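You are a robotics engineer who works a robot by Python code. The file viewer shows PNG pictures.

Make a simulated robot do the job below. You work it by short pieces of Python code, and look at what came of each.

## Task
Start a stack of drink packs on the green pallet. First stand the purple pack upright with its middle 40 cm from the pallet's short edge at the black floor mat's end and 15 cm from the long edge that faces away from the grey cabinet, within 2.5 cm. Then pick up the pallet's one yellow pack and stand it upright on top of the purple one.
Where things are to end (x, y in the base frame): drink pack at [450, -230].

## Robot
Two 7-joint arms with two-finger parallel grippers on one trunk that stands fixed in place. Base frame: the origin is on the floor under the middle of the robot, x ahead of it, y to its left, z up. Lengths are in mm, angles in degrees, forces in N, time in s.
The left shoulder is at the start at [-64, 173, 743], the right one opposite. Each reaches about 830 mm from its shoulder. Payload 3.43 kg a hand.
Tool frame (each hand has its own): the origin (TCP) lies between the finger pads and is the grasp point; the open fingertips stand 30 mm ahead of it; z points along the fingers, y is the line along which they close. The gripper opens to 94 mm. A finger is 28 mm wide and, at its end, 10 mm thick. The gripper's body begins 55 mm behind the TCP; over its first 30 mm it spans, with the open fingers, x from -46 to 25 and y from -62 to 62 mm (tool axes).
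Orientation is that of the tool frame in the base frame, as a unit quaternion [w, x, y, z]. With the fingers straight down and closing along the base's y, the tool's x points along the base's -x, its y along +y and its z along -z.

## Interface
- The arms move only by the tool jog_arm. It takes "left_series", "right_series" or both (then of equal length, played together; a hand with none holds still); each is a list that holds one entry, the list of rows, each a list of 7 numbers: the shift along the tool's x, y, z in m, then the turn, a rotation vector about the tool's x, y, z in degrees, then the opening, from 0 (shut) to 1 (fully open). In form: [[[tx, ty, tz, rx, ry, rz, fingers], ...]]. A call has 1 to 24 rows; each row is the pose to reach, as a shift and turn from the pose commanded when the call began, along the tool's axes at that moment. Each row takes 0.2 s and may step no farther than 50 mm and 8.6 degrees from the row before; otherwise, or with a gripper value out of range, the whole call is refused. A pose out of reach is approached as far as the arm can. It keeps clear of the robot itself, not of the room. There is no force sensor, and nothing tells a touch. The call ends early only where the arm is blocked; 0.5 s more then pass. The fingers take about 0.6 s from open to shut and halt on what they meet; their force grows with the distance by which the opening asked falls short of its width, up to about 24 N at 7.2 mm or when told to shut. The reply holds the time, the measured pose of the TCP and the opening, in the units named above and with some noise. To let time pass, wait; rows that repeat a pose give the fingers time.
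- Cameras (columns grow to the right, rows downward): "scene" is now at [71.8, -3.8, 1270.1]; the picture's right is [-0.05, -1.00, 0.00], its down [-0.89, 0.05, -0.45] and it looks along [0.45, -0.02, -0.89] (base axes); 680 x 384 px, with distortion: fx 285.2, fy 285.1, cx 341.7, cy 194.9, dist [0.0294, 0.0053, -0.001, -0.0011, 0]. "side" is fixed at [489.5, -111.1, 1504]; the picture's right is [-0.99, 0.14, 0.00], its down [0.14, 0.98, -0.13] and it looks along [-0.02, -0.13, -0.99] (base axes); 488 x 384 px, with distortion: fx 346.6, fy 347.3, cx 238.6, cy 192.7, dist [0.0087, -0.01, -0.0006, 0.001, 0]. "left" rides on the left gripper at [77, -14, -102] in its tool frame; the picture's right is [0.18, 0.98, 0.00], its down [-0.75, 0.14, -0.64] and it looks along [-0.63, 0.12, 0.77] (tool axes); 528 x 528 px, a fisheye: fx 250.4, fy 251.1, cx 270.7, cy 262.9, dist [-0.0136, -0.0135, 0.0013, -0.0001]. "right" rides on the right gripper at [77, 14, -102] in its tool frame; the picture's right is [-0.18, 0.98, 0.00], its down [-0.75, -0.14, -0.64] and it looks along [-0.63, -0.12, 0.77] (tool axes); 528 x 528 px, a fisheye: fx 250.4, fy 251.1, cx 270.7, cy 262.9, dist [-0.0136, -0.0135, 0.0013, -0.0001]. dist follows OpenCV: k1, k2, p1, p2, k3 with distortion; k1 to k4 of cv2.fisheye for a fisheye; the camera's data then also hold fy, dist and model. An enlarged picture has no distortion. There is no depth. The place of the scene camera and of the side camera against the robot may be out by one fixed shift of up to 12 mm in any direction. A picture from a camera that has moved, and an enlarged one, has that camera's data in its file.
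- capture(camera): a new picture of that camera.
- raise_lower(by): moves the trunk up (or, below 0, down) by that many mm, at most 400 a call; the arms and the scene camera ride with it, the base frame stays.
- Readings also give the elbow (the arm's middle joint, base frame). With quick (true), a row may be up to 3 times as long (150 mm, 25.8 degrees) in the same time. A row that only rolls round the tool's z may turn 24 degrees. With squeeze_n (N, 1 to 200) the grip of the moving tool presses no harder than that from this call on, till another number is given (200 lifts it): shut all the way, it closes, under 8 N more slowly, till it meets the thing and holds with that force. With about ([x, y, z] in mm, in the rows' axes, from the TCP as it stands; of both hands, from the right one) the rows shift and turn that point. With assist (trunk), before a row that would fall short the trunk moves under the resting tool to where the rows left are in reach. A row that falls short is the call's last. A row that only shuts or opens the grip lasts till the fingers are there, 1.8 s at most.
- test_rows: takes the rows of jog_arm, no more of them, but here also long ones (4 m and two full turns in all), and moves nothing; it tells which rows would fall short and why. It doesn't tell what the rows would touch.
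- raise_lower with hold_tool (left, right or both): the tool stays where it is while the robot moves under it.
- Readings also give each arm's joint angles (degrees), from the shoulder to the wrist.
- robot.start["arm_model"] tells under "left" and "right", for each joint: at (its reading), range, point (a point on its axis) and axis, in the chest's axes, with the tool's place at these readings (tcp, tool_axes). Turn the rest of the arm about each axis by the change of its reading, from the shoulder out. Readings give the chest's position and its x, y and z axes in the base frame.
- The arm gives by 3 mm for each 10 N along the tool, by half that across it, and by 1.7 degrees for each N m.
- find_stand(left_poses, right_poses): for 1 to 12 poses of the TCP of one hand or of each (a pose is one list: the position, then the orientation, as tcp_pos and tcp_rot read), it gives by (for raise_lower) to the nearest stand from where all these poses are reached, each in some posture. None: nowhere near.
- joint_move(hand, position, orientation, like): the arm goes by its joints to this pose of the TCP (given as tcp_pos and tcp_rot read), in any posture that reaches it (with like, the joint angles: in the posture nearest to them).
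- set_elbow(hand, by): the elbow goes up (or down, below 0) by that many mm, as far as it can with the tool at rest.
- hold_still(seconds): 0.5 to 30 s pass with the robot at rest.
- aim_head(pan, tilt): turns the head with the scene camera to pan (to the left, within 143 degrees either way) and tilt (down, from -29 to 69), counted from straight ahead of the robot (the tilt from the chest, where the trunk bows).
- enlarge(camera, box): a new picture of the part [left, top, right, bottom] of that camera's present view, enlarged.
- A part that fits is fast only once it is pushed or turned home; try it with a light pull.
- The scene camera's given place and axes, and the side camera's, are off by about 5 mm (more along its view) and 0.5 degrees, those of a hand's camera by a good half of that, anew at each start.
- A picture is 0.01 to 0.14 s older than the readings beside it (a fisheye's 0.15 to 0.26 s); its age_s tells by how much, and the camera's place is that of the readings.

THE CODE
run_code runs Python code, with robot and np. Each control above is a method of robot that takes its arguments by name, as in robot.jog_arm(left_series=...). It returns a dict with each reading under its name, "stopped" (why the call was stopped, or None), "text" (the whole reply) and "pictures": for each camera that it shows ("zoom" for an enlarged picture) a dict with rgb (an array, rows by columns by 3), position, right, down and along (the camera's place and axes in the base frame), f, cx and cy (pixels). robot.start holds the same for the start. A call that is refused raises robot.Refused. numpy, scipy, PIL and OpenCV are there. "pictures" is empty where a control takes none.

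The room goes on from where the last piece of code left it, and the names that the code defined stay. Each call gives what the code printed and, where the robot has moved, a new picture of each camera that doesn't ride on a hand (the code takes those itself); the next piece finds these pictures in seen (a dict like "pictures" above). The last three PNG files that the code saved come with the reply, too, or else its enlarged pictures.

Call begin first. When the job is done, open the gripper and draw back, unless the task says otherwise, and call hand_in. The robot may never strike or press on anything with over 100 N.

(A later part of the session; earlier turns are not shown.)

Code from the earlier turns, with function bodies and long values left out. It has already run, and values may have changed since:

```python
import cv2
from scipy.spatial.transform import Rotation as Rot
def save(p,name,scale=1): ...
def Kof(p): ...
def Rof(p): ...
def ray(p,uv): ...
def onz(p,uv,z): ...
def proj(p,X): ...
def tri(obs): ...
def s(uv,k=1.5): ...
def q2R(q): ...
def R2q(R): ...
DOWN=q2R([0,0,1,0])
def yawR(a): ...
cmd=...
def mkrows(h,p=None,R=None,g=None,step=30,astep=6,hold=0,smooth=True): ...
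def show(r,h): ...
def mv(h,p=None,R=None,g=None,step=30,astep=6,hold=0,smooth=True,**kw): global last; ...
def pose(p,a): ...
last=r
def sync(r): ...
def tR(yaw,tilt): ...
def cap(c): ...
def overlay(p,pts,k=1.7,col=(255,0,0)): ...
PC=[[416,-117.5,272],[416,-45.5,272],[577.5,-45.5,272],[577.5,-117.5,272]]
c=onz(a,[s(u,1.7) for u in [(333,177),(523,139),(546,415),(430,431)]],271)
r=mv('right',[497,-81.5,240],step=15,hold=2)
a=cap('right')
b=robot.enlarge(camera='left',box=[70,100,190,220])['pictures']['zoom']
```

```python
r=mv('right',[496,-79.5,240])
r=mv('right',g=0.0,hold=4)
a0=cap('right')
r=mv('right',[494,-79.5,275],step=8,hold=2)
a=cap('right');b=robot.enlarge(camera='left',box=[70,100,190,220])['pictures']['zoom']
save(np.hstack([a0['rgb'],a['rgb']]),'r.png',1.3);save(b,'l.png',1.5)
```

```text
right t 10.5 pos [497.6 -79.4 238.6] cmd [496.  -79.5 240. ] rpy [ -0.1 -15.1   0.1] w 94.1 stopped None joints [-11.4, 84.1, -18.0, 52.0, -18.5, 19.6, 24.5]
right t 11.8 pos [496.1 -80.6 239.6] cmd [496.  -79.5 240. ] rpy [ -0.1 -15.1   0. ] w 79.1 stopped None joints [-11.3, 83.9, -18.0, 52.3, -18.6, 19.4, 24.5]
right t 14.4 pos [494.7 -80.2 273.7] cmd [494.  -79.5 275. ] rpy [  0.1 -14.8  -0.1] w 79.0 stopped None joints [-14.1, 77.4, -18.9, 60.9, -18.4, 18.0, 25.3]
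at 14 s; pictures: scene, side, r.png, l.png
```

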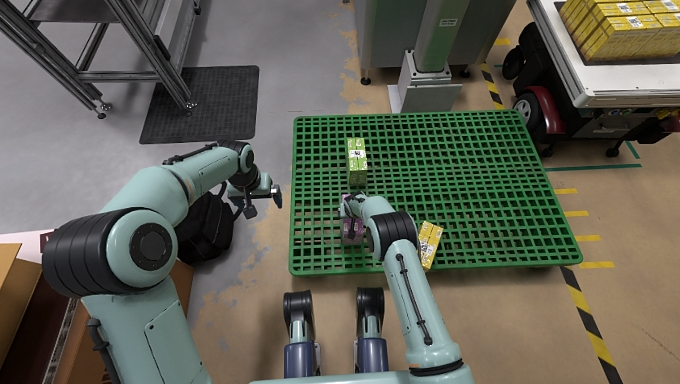

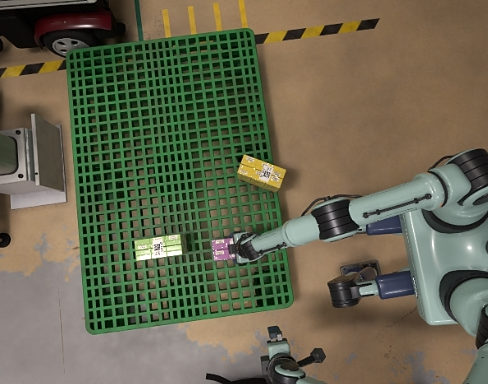

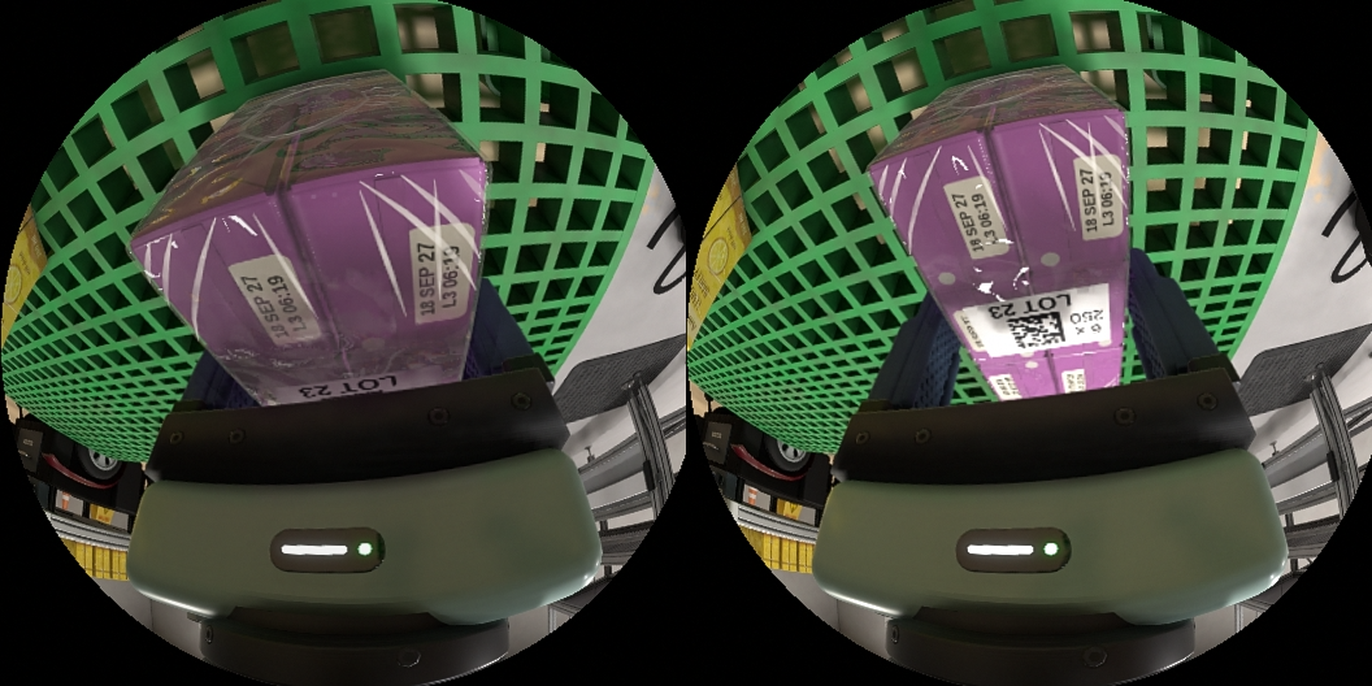

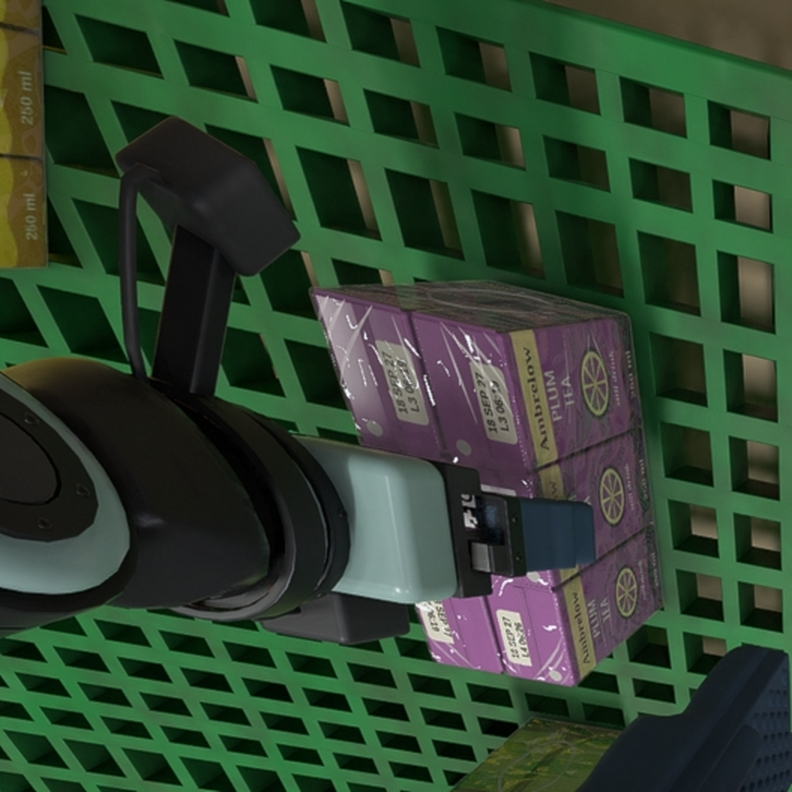

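```python
print(last['text'])
z1=robot.enlarge(camera='right',box=[130,60,400,330])['pictures']['zoom']
z2=robot.enlarge(camera='right',box=[290,160,410,300])['pictures']['zoom']
z3=robot.enlarge(camera='right',box=[140,190,260,320])['pictures']['zoom']
save(z1,'a.png',1.5);save(z2,'b.png',1.5);save(z3,'c.png',1.5)
r=robot.hold_still(seconds=0.5);show(r,'right')
```

```text
t: 14.4
left_tcp_pos: [425.7, 190.1, 559.5]
left_tcp_rot: [0.0, 0.0, 1.0, 0.0]
left_gripper_width: 94.0
left_joint angles: [-11.5, 29.2, -9.7, 90.1, -20.7, 49.4, 13.1]
left_elbow: [181.0, 234.5, 934.2]
right_tcp_pos: [494.7, -80.2, 273.7]
right_tcp_rot: [0.129, 0.001, 0.992, 0.001]
right_gripper_width: 79.0
right_joint angles: [-14.1, 77.4, -18.9, 60.9, -18.4, 18.0, 25.3]
right_elbow: [259.1, -123.3, 704.8]
right joints allow a turn about the tool's z of: [200.0, -230.0]
trunk travel left (down, up): [0.0, 335.0]
chest position: [-88.5, -0.8, 733.4]
chest axes: [[0.9702, 0.0, -0.2424], [0.0, 1.0, 0.0], [0.2424, 0.0, 0.9702]]
head pan, tilt: [-3.1, 63.1]
right t 14.9 pos [494.7 -80.2 273.7] cmd [494.  -79.5 275. ] rpy [  0.1 -14.8  -0. ] w 79.0 stopped None joints [-14.1, 77.4, -18.9, 61.0, -18.5, 18.0, 25.3]
at 15 s; pictures: scene, side, a.png, b.png, c.png
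```

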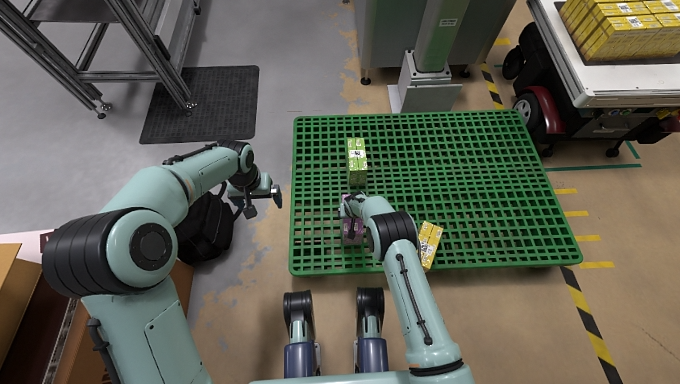

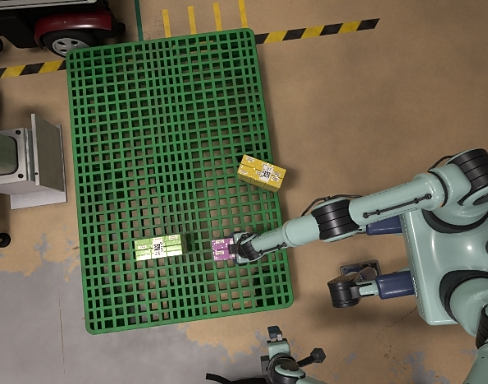

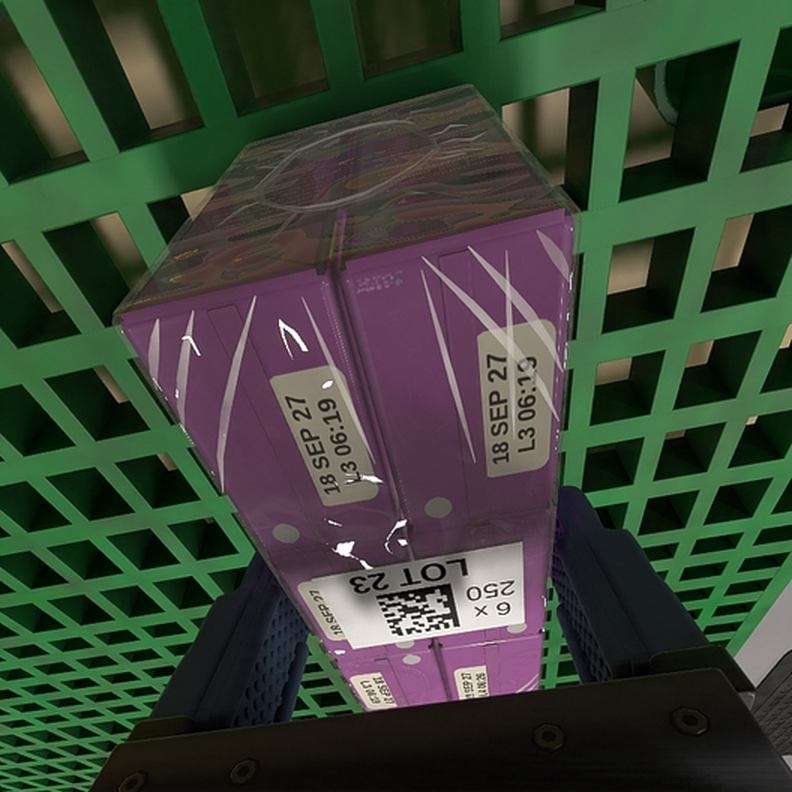

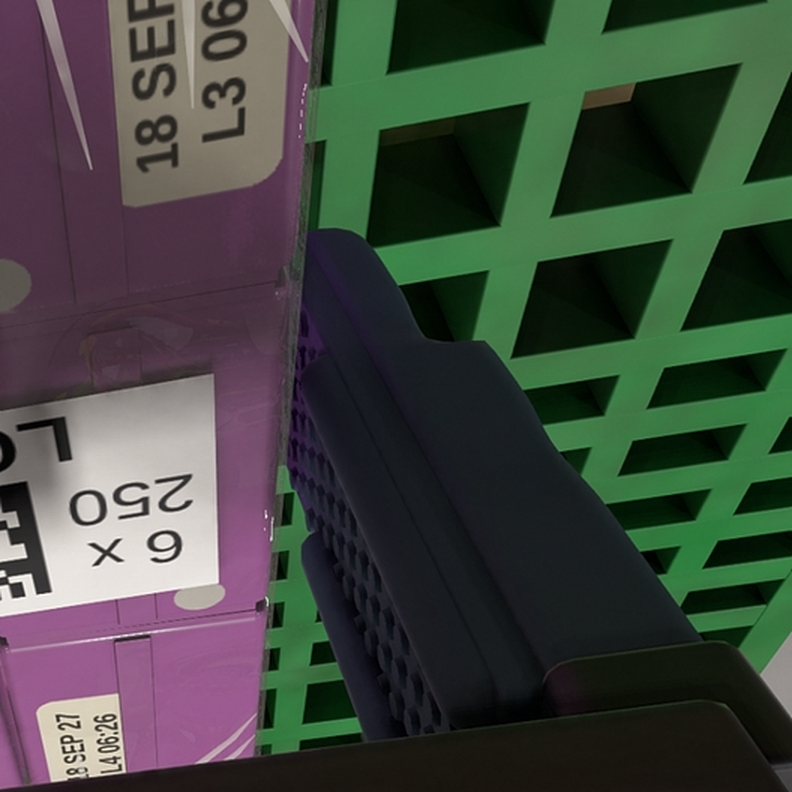

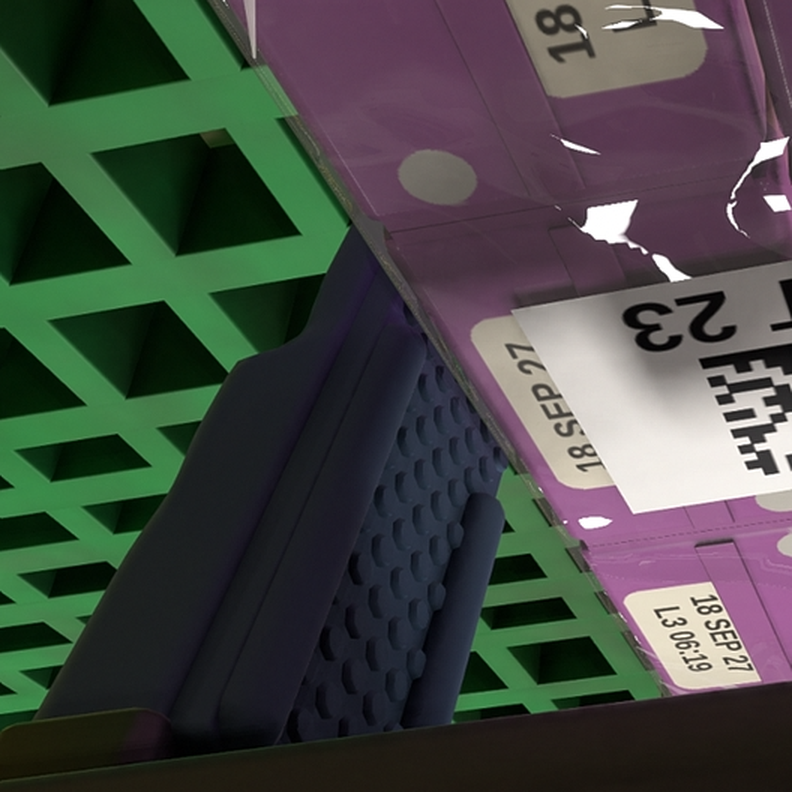

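```python
Rt=q2R(r['right_tcp_rot']);pt=np.array(r['right_tcp_pos'])
def toolx(p,uv,x):
    d=Rt.inv().apply(ray(p,uv));o=Rt.inv().apply(np.array(p['position'])-pt)
    return o+d*((x-o[0])/d[:,0])[:,None]
print('cam',Rt.inv().apply(np.array(z2['position'])-pt))
for x in (14,12):
    print(x);print(toolx(z2,[s(u) for u in [(302,385),(380,560),(450,715),(308,235),(355,232),(330,355),(420,340),(487,342)]],x))
    print(toolx(z3,[s(u) for u in [(424,350),(350,560),(280,735),(352,227),(238,362),(395,300)]],x))
print('far rails');print(toolx(z2,[s(u) for u in [(302,545),(365,735)]],-12),toolx(z3,[s(u) for u in [(503,505),(453,720)]],-12))
for z in (268,270,272):
    c=onz(z1,[s(u) for u in [(113,316),(580,210),(122,318),(572,215)]],z);print(z,c,np.linalg.norm(c[0]-c[1]),np.linalg.norm(c[2]-c[3]))
c=onz(z1,[s(u) for u in [(246,145),(472,85)]],140);print(c,np.linalg.norm(c[0]-c[1]))
```

```text
cam [  77.4   14.3 -102.6]
14
[[ 14.   36.7  -2.6]
 [ 14.   36.7 -29.5]
 [ 14.   36.7 -46.3]
 [ 14.   44.4  28.8]
 [ 14.   49.3  27.5]
 [ 14.   40.4   2. ]
 [ 14.   49.    2.1]
 [ 14.   54.5  -0.3]]
[[ 14.  -35.   -3.8]
 [ 14.  -34.3 -30.8]
 [ 14.  -34.5 -47.1]
 [ 14.  -49.5  22.4]
 [ 14.  -54.3  -0.7]
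 [ 14.  -40.3   5.8]]
12
[[ 12.   37.4   0.6]
 [ 12.   37.4 -27.2]
 [ 12.   37.4 -44.5]
 [ 12.   45.3  32.9]
 [ 12.   50.4  31.6]
 [ 12.   41.2   5.3]
 [ 12.   50.1   5.4]
 [ 12.   55.8   3. ]]
[[ 12.  -36.6  -0.7]
 [ 12.  -35.9 -28.6]
 [ 12.  -36.1 -45.4]
 [ 12.  -51.5  26.3]
 [ 12.  -56.5   2.5]
 [ 12.  -42.1   9.2]]
far rails
[[-12.   38.4   5. ]
 [-12.   37.7 -24.4]] [[-12.  -38.3   4. ]
 [-12.  -37.4 -25.2]]
268 [[ 416.1 -115.7  268. ]
 [ 417.3  -42.9  268. ]
 [ 416.7 -114.5  268. ]
 [ 417.6  -44.   268. ]] 72.79235454954896 70.52870911225887
270 [[ 415.6 -114.5  270. ]
 [ 416.7  -43.5  270. ]
 [ 416.1 -113.4  270. ]
 [ 417.1  -44.5  270. ]] 71.0816059114867 68.87116013194725
272 [[ 415.1 -113.4  272. ]
 [ 416.2  -44.   272. ]
 [ 415.6 -112.3  272. ]
 [ 416.5  -45.1  272. ]] 69.37085727342445 67.21361115163563
[[ 415.7 -116.   140. ]
 [ 416.7  -43.5  140. ]] 72.45483721767901
at 15 s; pictures: none, as the robot has not moved
```

```python
r=mv('right',g=1.0,hold=2)
r=mv('right',[490.5,-79.5,283],hold=1)
r=mv('right',g=0.0,hold=5)
z2=robot.enlarge(camera='right',box=[140,130,400,330])['pictures']['zoom']
b0=robot.enlarge(camera='left',box=[90,110,180,215])['pictures']['zoom']
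save(z2,'a.png',1.5);save(b0,'l.png',1.5)
```

```text
right t 15.9 pos [494.7 -80.2 273.6] cmd [494.  -79.5 275. ] rpy [  0.1 -14.8  -0.1] w 94.2 stopped None joints [-14.1, 77.4, -18.9, 60.9, -18.4, 18.0, 25.3]
right t 16.6 pos [490.1 -80.5 282. ] cmd [490.5 -79.5 283. ] rpy [  0.1 -14.8  -0. ] w 94.2 stopped None joints [-15.2, 75.5, -19.7, 64.3, -18.4, 16.7, 25.9]
right t 18.2 pos [490.2 -81.  282.1] cmd [490.5 -79.5 283. ] rpy [  0.  -14.8  -0.1] w 74.8 stopped None joints [-15.3, 75.5, -19.8, 64.3, -18.4, 16.7, 26.0]
at 18 s; pictures: scene, side, a.png, l.png
```

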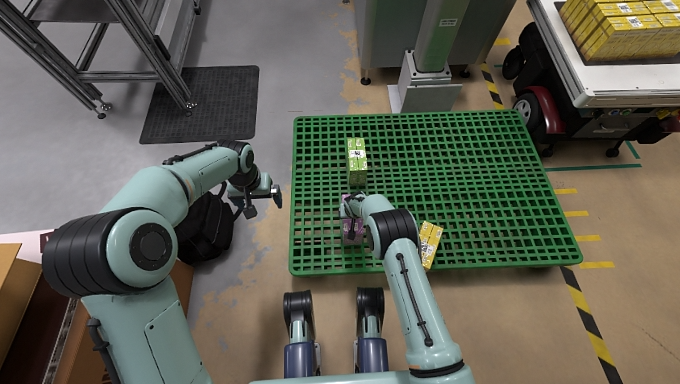

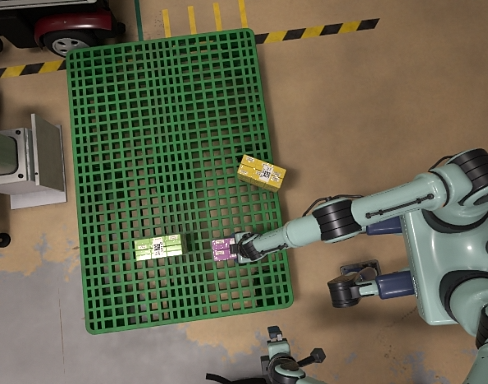

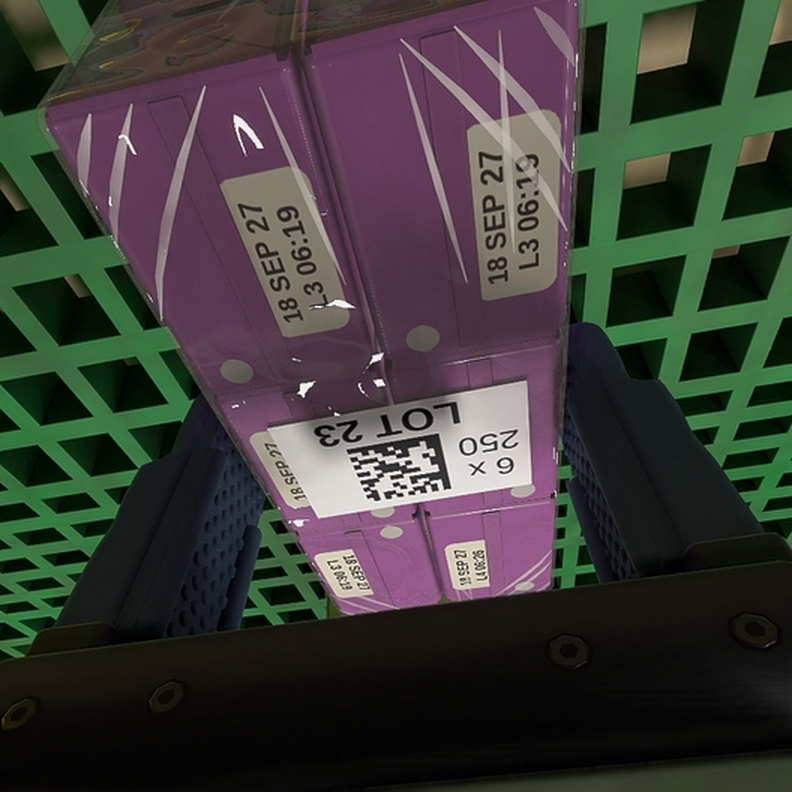

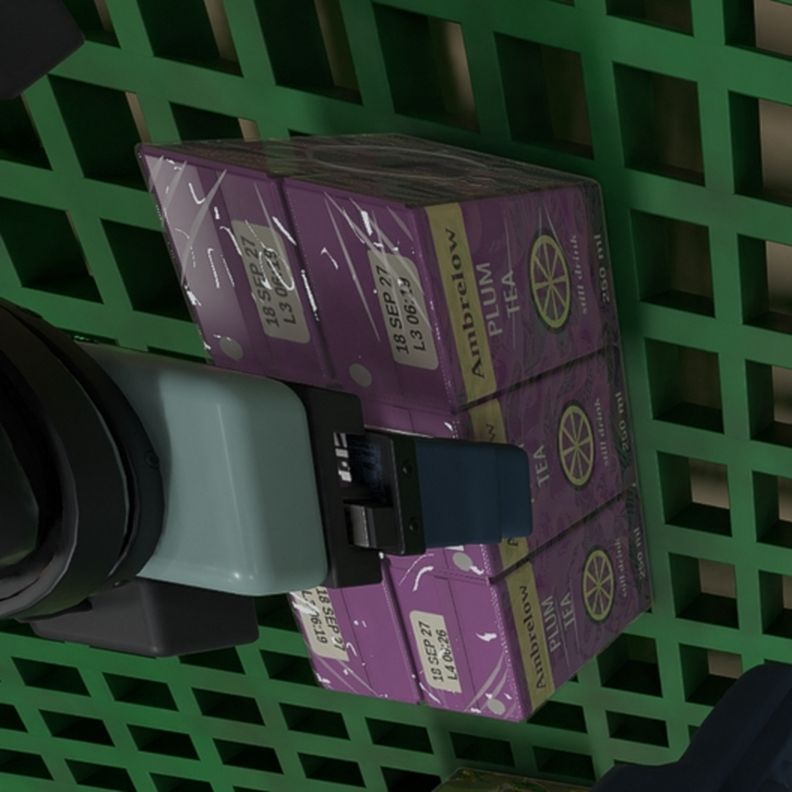

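```python
a0=cap('right')
r=mv('right',[490.5,-79.5,293],step=3,hold=2)
a=cap('right')
b1=robot.enlarge(camera='left',box=[90,110,180,215])['pictures']['zoom']
save(np.hstack([a0['rgb'],a['rgb']]),'r.png',1.3);save(np.hstack([b0['rgb'],b1['rgb']]),'l.png',1.3)
```

```text
right t 20.4 pos [490.5 -80.2 293.4] cmd [490.5 -79.5 293. ] rpy [  0.  -14.7  -0.1] w 74.8 stopped None joints [-15.9, 73.9, -19.8, 65.8, -18.4, 17.0, 25.9]
at 20 s; pictures: scene, side, r.png, l.png
```

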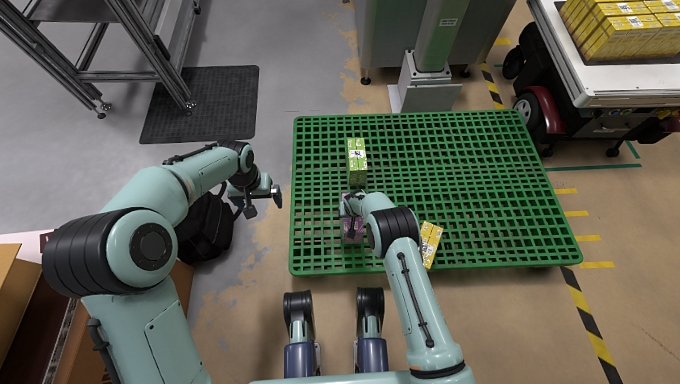

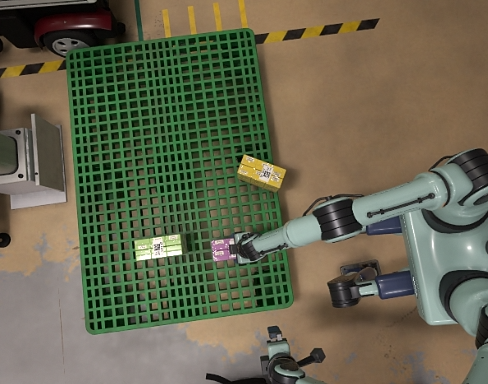

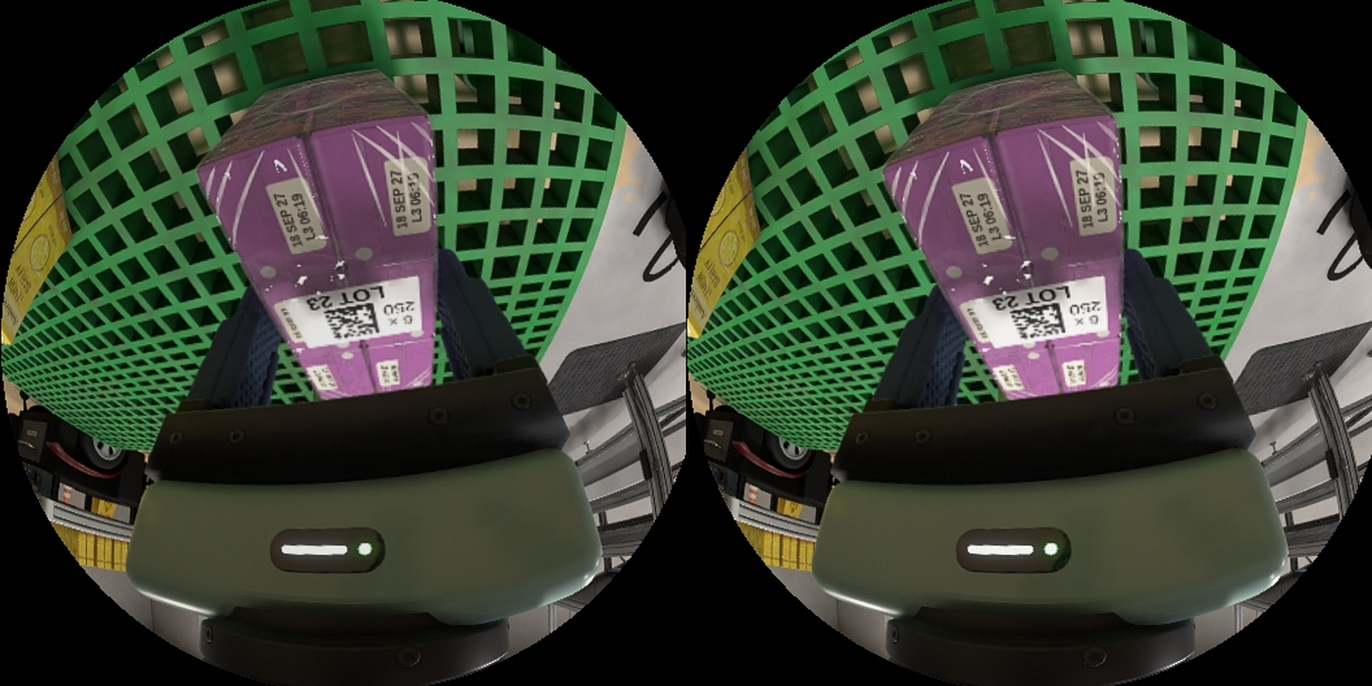

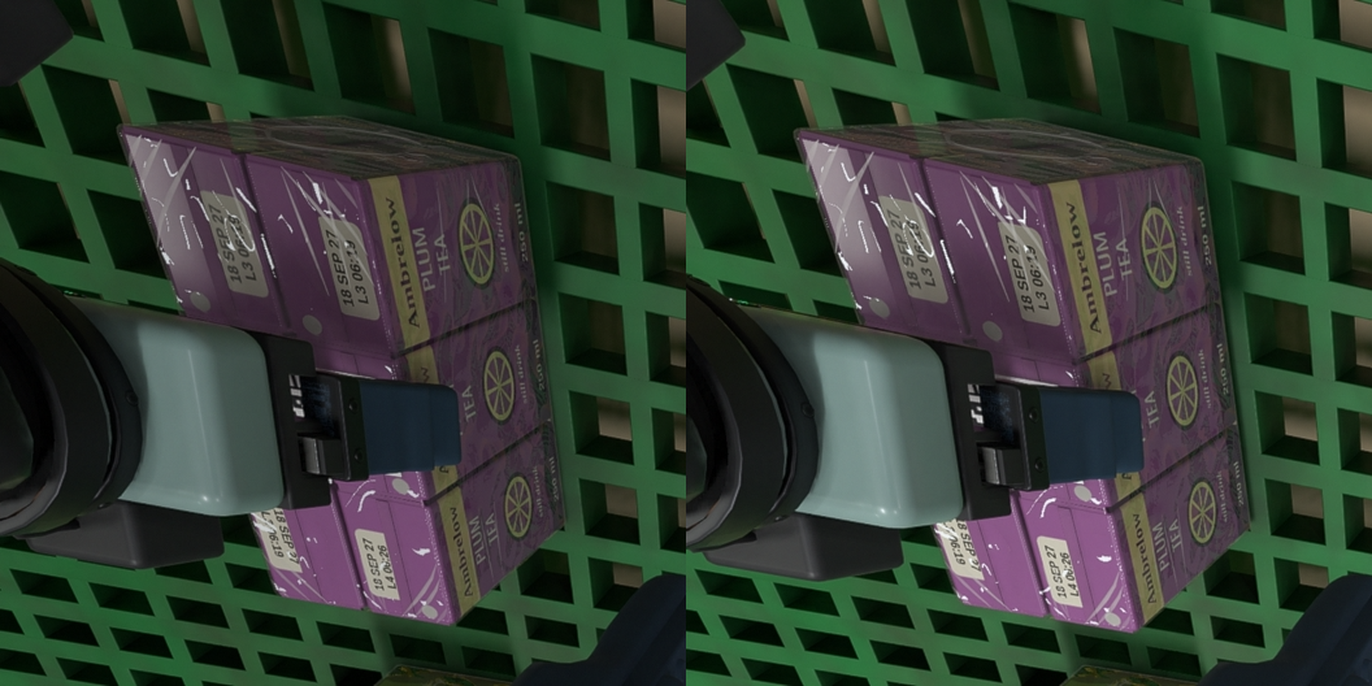

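```python
r=mv('right',[490.5,-79.5,308],step=4,hold=2)
a2=cap('right')
b2=robot.enlarge(camera='left',box=[90,110,180,215])['pictures']['zoom']
def shift(A,B,box):
    l,t,rr,bb=box
    ga=cv2.cvtColor(np.ascontiguousarray(A['rgb']),cv2.COLOR_RGB2GRAY).astype(np.float32);gb=cv2.cvtColor(np.ascontiguousarray(B['rgb']),cv2.COLOR_RGB2GRAY).astype(np.float32)
    k=4
    T=cv2.resize(ga[t:bb,l:rr],None,fx=k,fy=k,interpolation=cv2.INTER_CUBIC);S=cv2.resize(gb[t-15:bb+15,l-15:rr+15],None,fx=k,fy=k,interpolation=cv2.INTER_CUBIC)
    m=cv2.matchTemplate(S,T,cv2.TM_CCOEFF_NORMED);_,v,_,loc=cv2.minMaxLoc(m)
    return (loc[0]/k-15,loc[1]/k-15,round(v,2))
for B in (a,a2): print(shift(a0,B,(225,215,325,260)),shift(a0,B,(190,135,235,200)))
save(np.hstack([a0['rgb'],a2['rgb']]),'r.png',1.3);save(np.hstack([b0['rgb'],b2['rgb']]),'l.png',1.3)
```

```text
right t 22.1 pos [490.5 -80.8 306.8] cmd [490.5 -79.5 308. ] rpy [  0.  -14.7  -0.1] w 74.8 stopped None joints [-16.9, 71.5, -20.2, 68.5, -18.4, 17.0, 26.0]
(0.0, 0.0, 1.0) (0.0, 0.0, 0.99)
(0.0, 0.0, 1.0) (0.0, 0.0, 0.99)
at 22 s; pictures: scene, side, r.png, l.png
```

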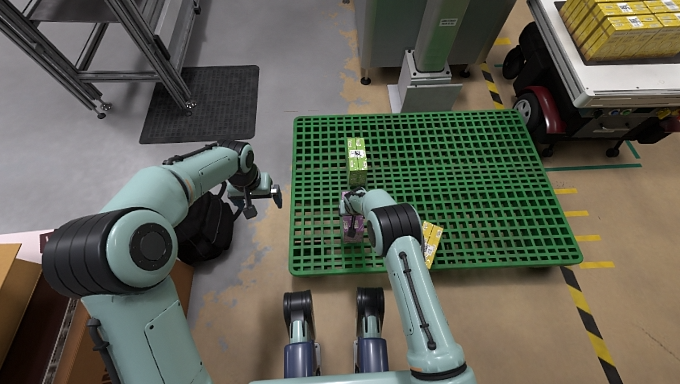

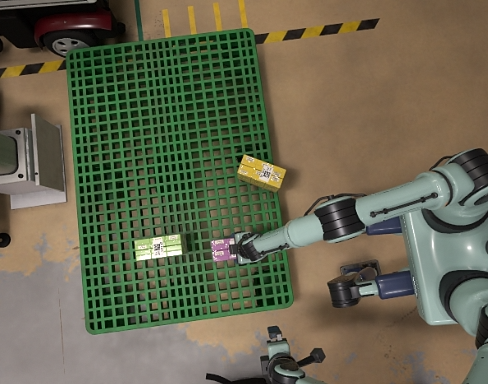

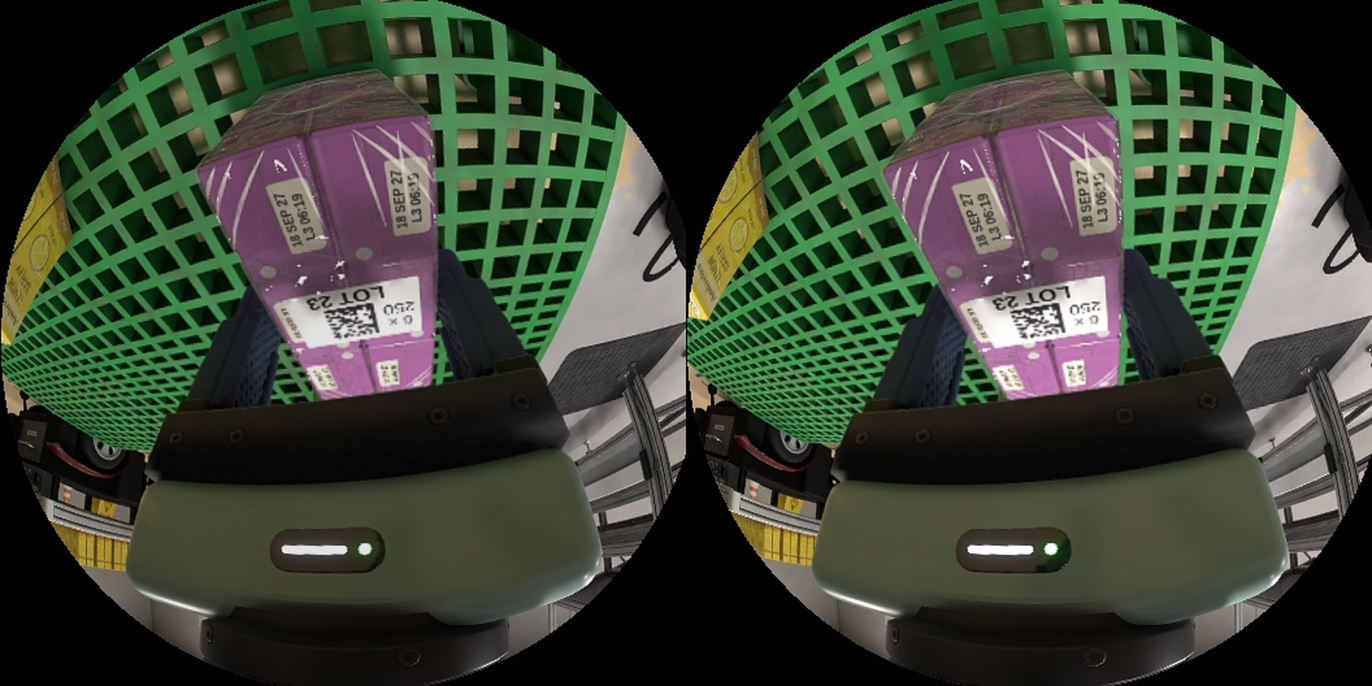

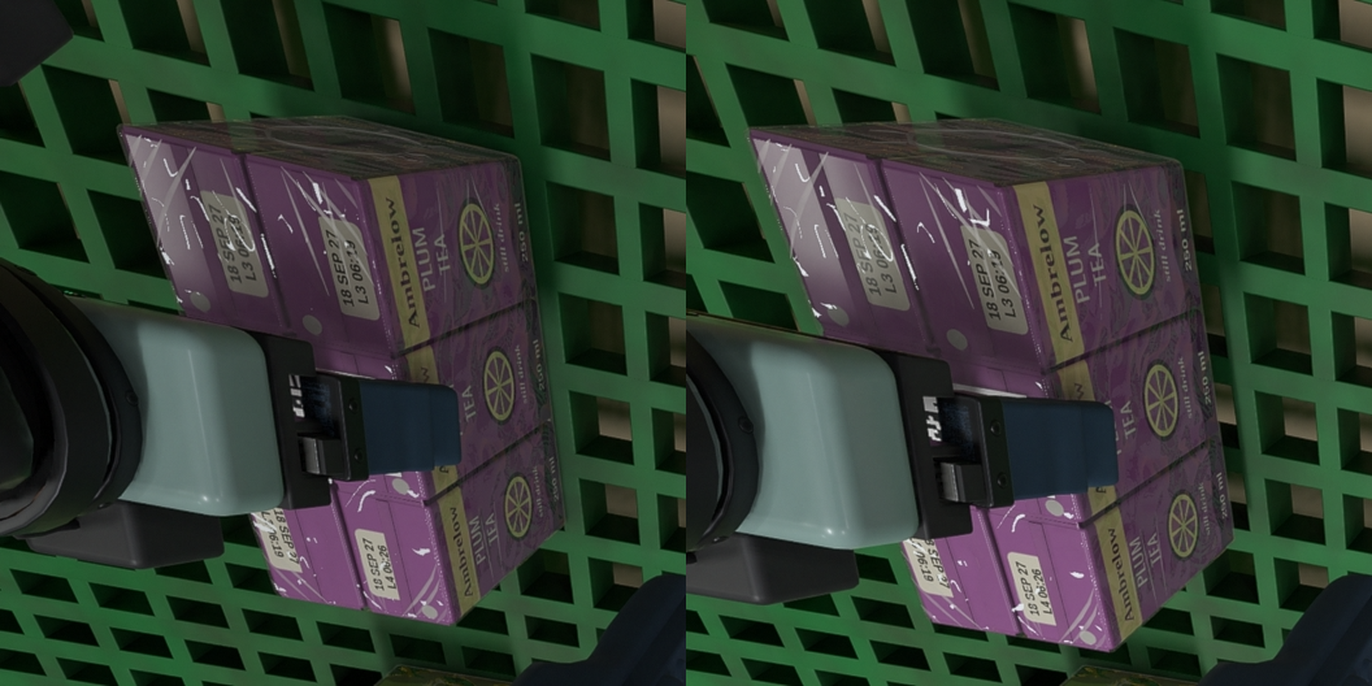

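```python
r=mv('right',[445,-228,308],step=11,hold=1)
a2=cap('right')
print(shift(a0,a2,(225,215,325,260)),shift(a0,a2,(190,135,235,200)))
save(a2,'r.png',1.7)
z=robot.enlarge(camera='side',box=[190,130,310,250])
save(z['pictures']['zoom'],'s.png',1.5)
```

```text
right t 26.9 pos [ 445.  -227.7  306.2] cmd [ 445. -228.  308.] rpy [  0.  -14.7  -0.1] w 74.8 stopped None joints [0.3, 59.7, -14.9, 84.5, -23.9, 5.9, 13.8]
(0.0, 0.0, 0.95) (0.0, 0.0, 0.99)
at 27 s; pictures: scene, side, r.png, s.png
```

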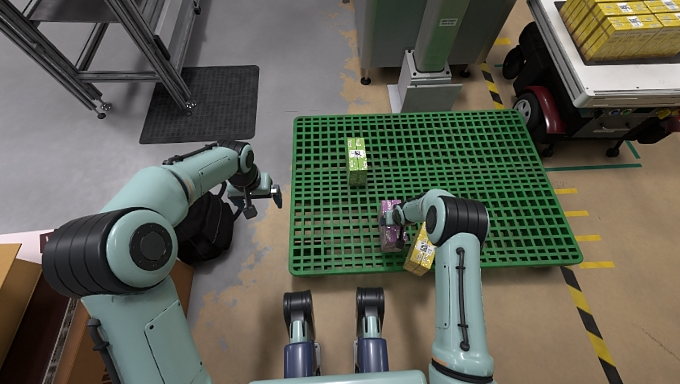

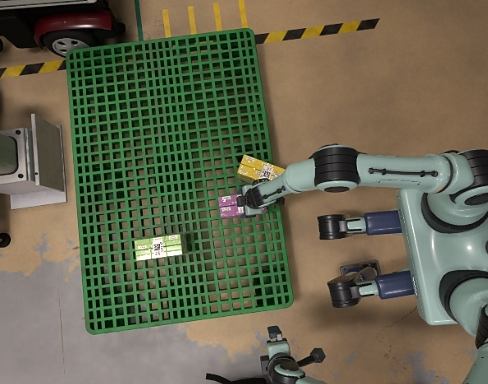

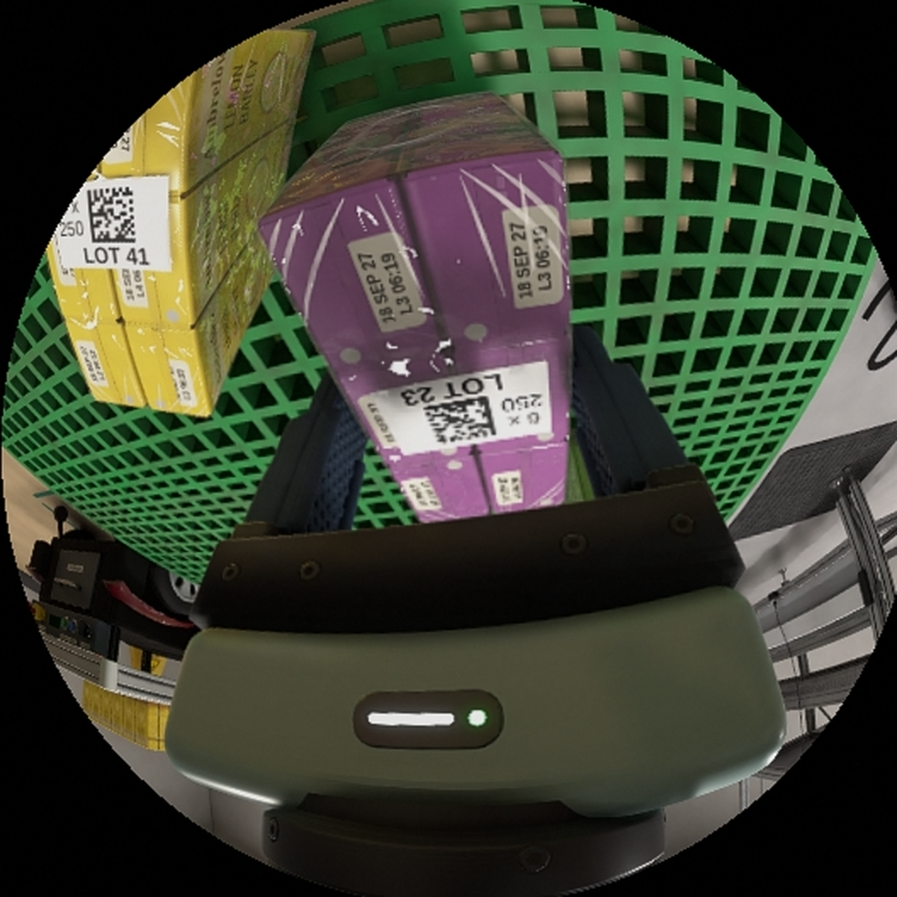

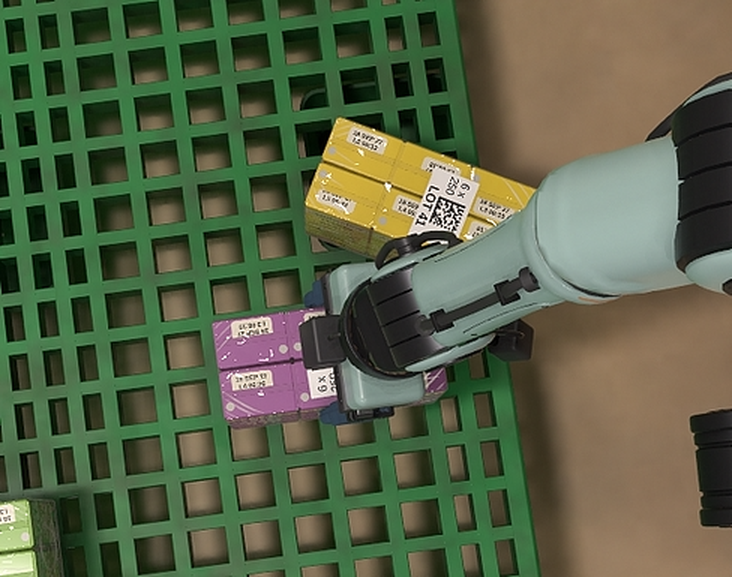

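```python
r=mv('right',[445,-228,282],step=4,hold=2)
a2=cap('right')
print(shift(a0,a2,(225,215,325,260)),shift(a0,a2,(190,135,235,200)))
r=mv('right',g=1.0,hold=4)
a3=cap('right')
print(shift(a0,a3,(225,215,325,260)),shift(a0,a3,(190,135,235,200)))
r=mv('right',[440,-228,350],step=15,hold=1)
r=mv('right',[410,-270,400],tR(0,0),step=25,hold=2)
aP=cap('right');save(aP,'r.png',1.7)
```

```text
right t 29.3 pos [ 445.7 -229.1  282.8] cmd [ 445. -228.  282.] rpy [ -0.1 -14.8  -0.2] w 74.8 stopped None joints [1.6, 63.7, -14.6, 80.8, -23.8, 5.3, 13.5]
(0.0, 0.0, 0.95) (0.0, 0.0, 0.99)
right t 30.7 pos [ 446.2 -228.9  281.7] cmd [ 445. -228.  282.] rpy [ -0.1 -14.9  -0.2] w 93.6 stopped None joints [1.8, 64.0, -14.5, 80.4, -23.8, 5.4, 13.5]
(0.25, 1.75, 0.89) (-0.75, 1.5, 0.87)
right t 32.6 pos [ 441.2 -229.7  347.7] cmd [ 440. -228.  350.] rpy [ -0.1 -14.9  -0.2] w 93.6 stopped None joints [-2.2, 52.8, -16.1, 90.9, -23.5, 6.7, 13.5]
right t 34.1 pos [ 410.  -269.2  398.1] cmd [ 410. -270.  400.] rpy [-0.1  0.1 -0.1] w 93.6 stopped None joints [5.1, 45.0, -8.0, 88.0, -21.9, 31.3, 4.9]
at 34 s; pictures: scene, side, r.png
```

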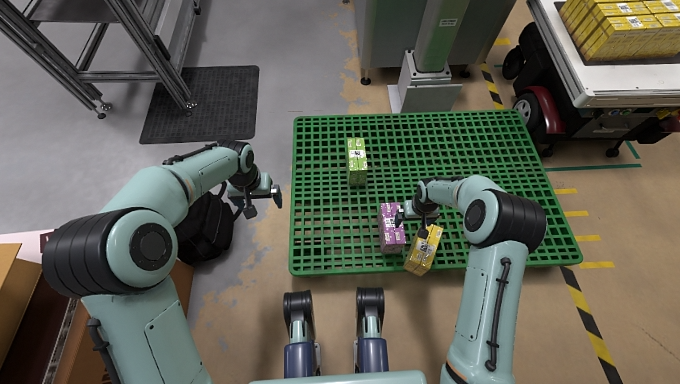

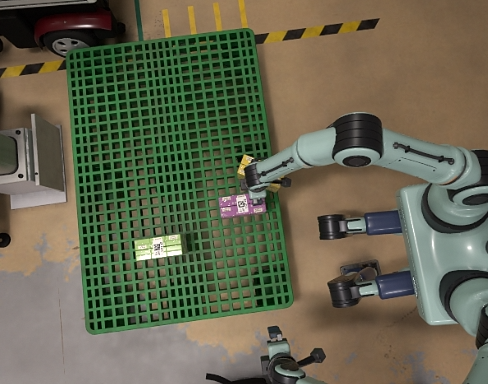

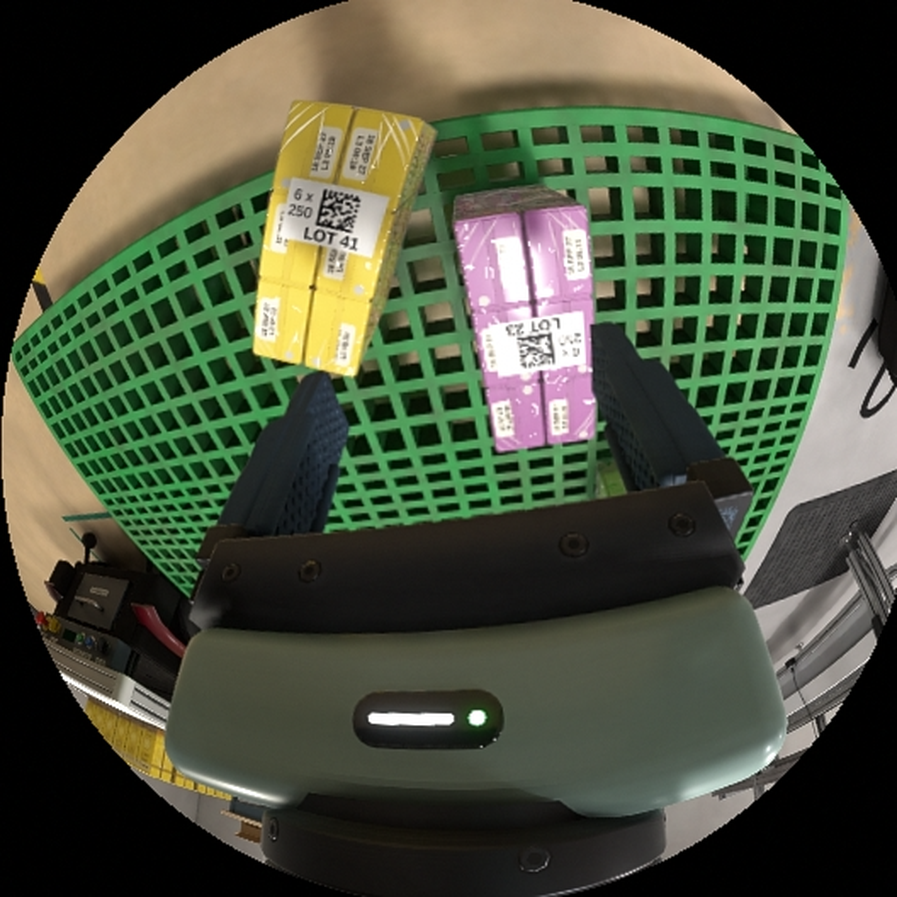

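```python
for z in (270,272):
    cP=onz(aP,[s(u,1.7) for u in [(454,221),(587,206),(596,439),(496,453)]],z);print(z,cP,cP.mean(0))
    cY=onz(aP,[s(u,1.7) for u in [(292,101),(423,119),(357,376),(252,353)]],z);print(cY,cY.mean(0),np.degrees(np.arctan2(*((cY[2]+cY[3]-cY[0]-cY[1])[[1,0]]))))
print('near edge',onz(aP,[s(u,1.7) for u in [(450,119),(600,107),(700,114),(200,207)]],140))
print('left edge',onz(aP,[s(u,1.7) for u in [(848,230),(838,320),(800,450)]],140))
r=mv('right',[363,-335,335],tR(-28,0),step=20,astep=5,hold=2)
aY=cap('right');save(aY,'r.png',1.7)
```

```text
270 [[ 368.4 -266.7  270. ]
 [ 369.3 -195.   270. ]
 [ 530.7 -195.4  270. ]
 [ 530.2 -268.4  270. ]] [ 449.7 -231.4  270. ]
[[ 275.8 -334.4  270. ]
 [ 309.1 -270.9  270. ]
 [ 450.6 -345.8  270. ]
 [ 416.9 -411.   270. ]] [ 363.1 -340.5  270. ] -28.21252063522524
272 [[ 368.1 -266.6  272. ]
 [ 369.  -195.5  272. ]
 [ 528.9 -196.   272. ]
 [ 528.5 -268.3  272. ]] [ 448.6 -231.6  272. ]
[[ 276.3 -333.7  272. ]
 [ 309.3 -270.8  272. ]
 [ 449.5 -345.1  272. ]
 [ 416.2 -409.7  272. ]] [ 362.8 -339.8  272. ] -28.21252063522523
near edge [[ 300.5 -259.1  140. ]
 [ 301.5 -137.9  140. ]
 [ 301.5  -42.9  140. ]
 [ 302.6 -493.9  140. ]]
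left edge [[397.9 169.4 140. ]
 [514.6 172.3 140. ]
 [722.2 169.5 140. ]]
right t 36.5 pos [ 363.2 -335.2  334.7] cmd [ 363. -335.  335.] rpy [ -0.3   0.1 -27.9] w 93.6 stopped None joints [13.3, 50.0, -11.9, 89.4, -12.7, 21.4, 17.1]
at 37 s; pictures: scene, side, r.png
```

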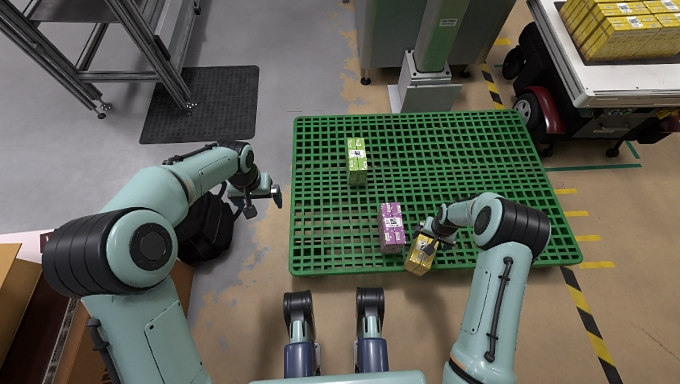

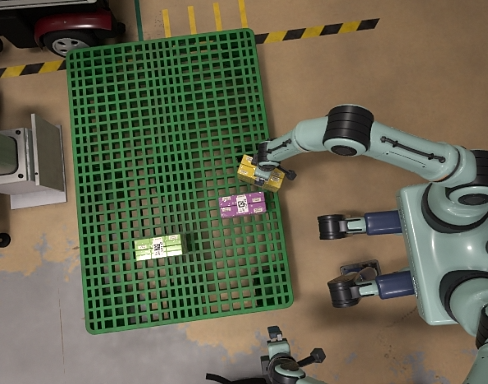

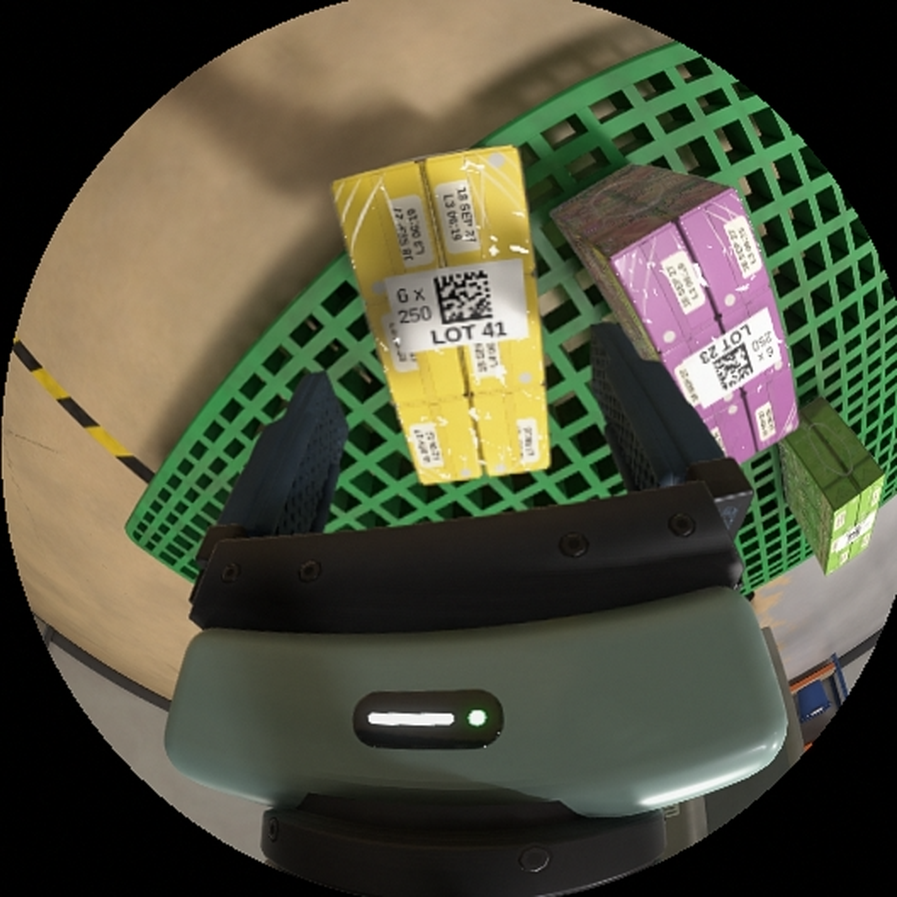

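```python
for z in (268,270,272):
    cY=onz(aY,[s(u,1.7) for u in [(333,181),(520,146),(551,468),(421,485)]],z);print(cY,cY.mean(0),np.degrees(np.arctan2(*((cY[2]+cY[3]-cY[0]-cY[1])[[1,0]]))),np.linalg.norm(cY[0]-cY[1]),np.linalg.norm(cY[2]-cY[1]))
for (u,v) in [((292,101),(333,181)),((423,119),(520,146)),((357,376),(551,468)),((252,353),(421,485))]:
    print(tri([(aP,s(u,1.7)),(aY,s(v,1.7))]))
cY=onz(aY,[s(u,1.7) for u in [(333,181),(520,146),(551,468),(421,485)]],270);Yc=cY.mean(0)
r=mv('right',[Yc[0],Yc[1],305],tR(-28.2,0),step=12,hold=1)
a=cap('right');save(overlay(a,cY),'r.png')
```

```text
[[ 275.7 -330.6  268. ]
 [ 310.6 -268.   268. ]
 [ 451.9 -345.5  268. ]
 [ 417.4 -409.5  268. ]] [ 363.9 -338.4  268. ] -28.930478087103275 71.65141269951795 161.09768238576552
[[ 276.  -330.1  270. ]
 [ 310.5 -268.3  270. ]
 [ 450.1 -344.8  270. ]
 [ 416.  -408.   270. ]] [ 363.1 -337.8  270. ] -28.930478087103296 70.79841969119033 159.1798528335541
[[ 276.3 -329.6  272. ]
 [ 310.4 -268.5  272. ]
 [ 448.2 -344.1  272. ]
 [ 414.6 -406.6  272. ]] [ 362.4 -337.2  272. ] -28.930478087103282 69.94542668286272 157.2620232813425
(array([ 280. , -325.9,  290.8]), [1.6, 1.6])
(array([ 310. , -269.8,  281.9]), [0.4, 0.4])
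(array([ 450.6, -345.5,  269.6]), [0.5, 0.5])
(array([ 417.5, -410.7,  268.3]), [1.2, 1.2])
right t 37.7 pos [ 364.4 -338.2  305.8] cmd [ 363.1 -337.8  305. ] rpy [ -0.3   0.2 -27.9] w 93.6 stopped None joints [15.1, 54.7, -11.2, 85.4, -12.5, 20.5, 16.4]
at 38 s; pictures: scene, side, r.png
```

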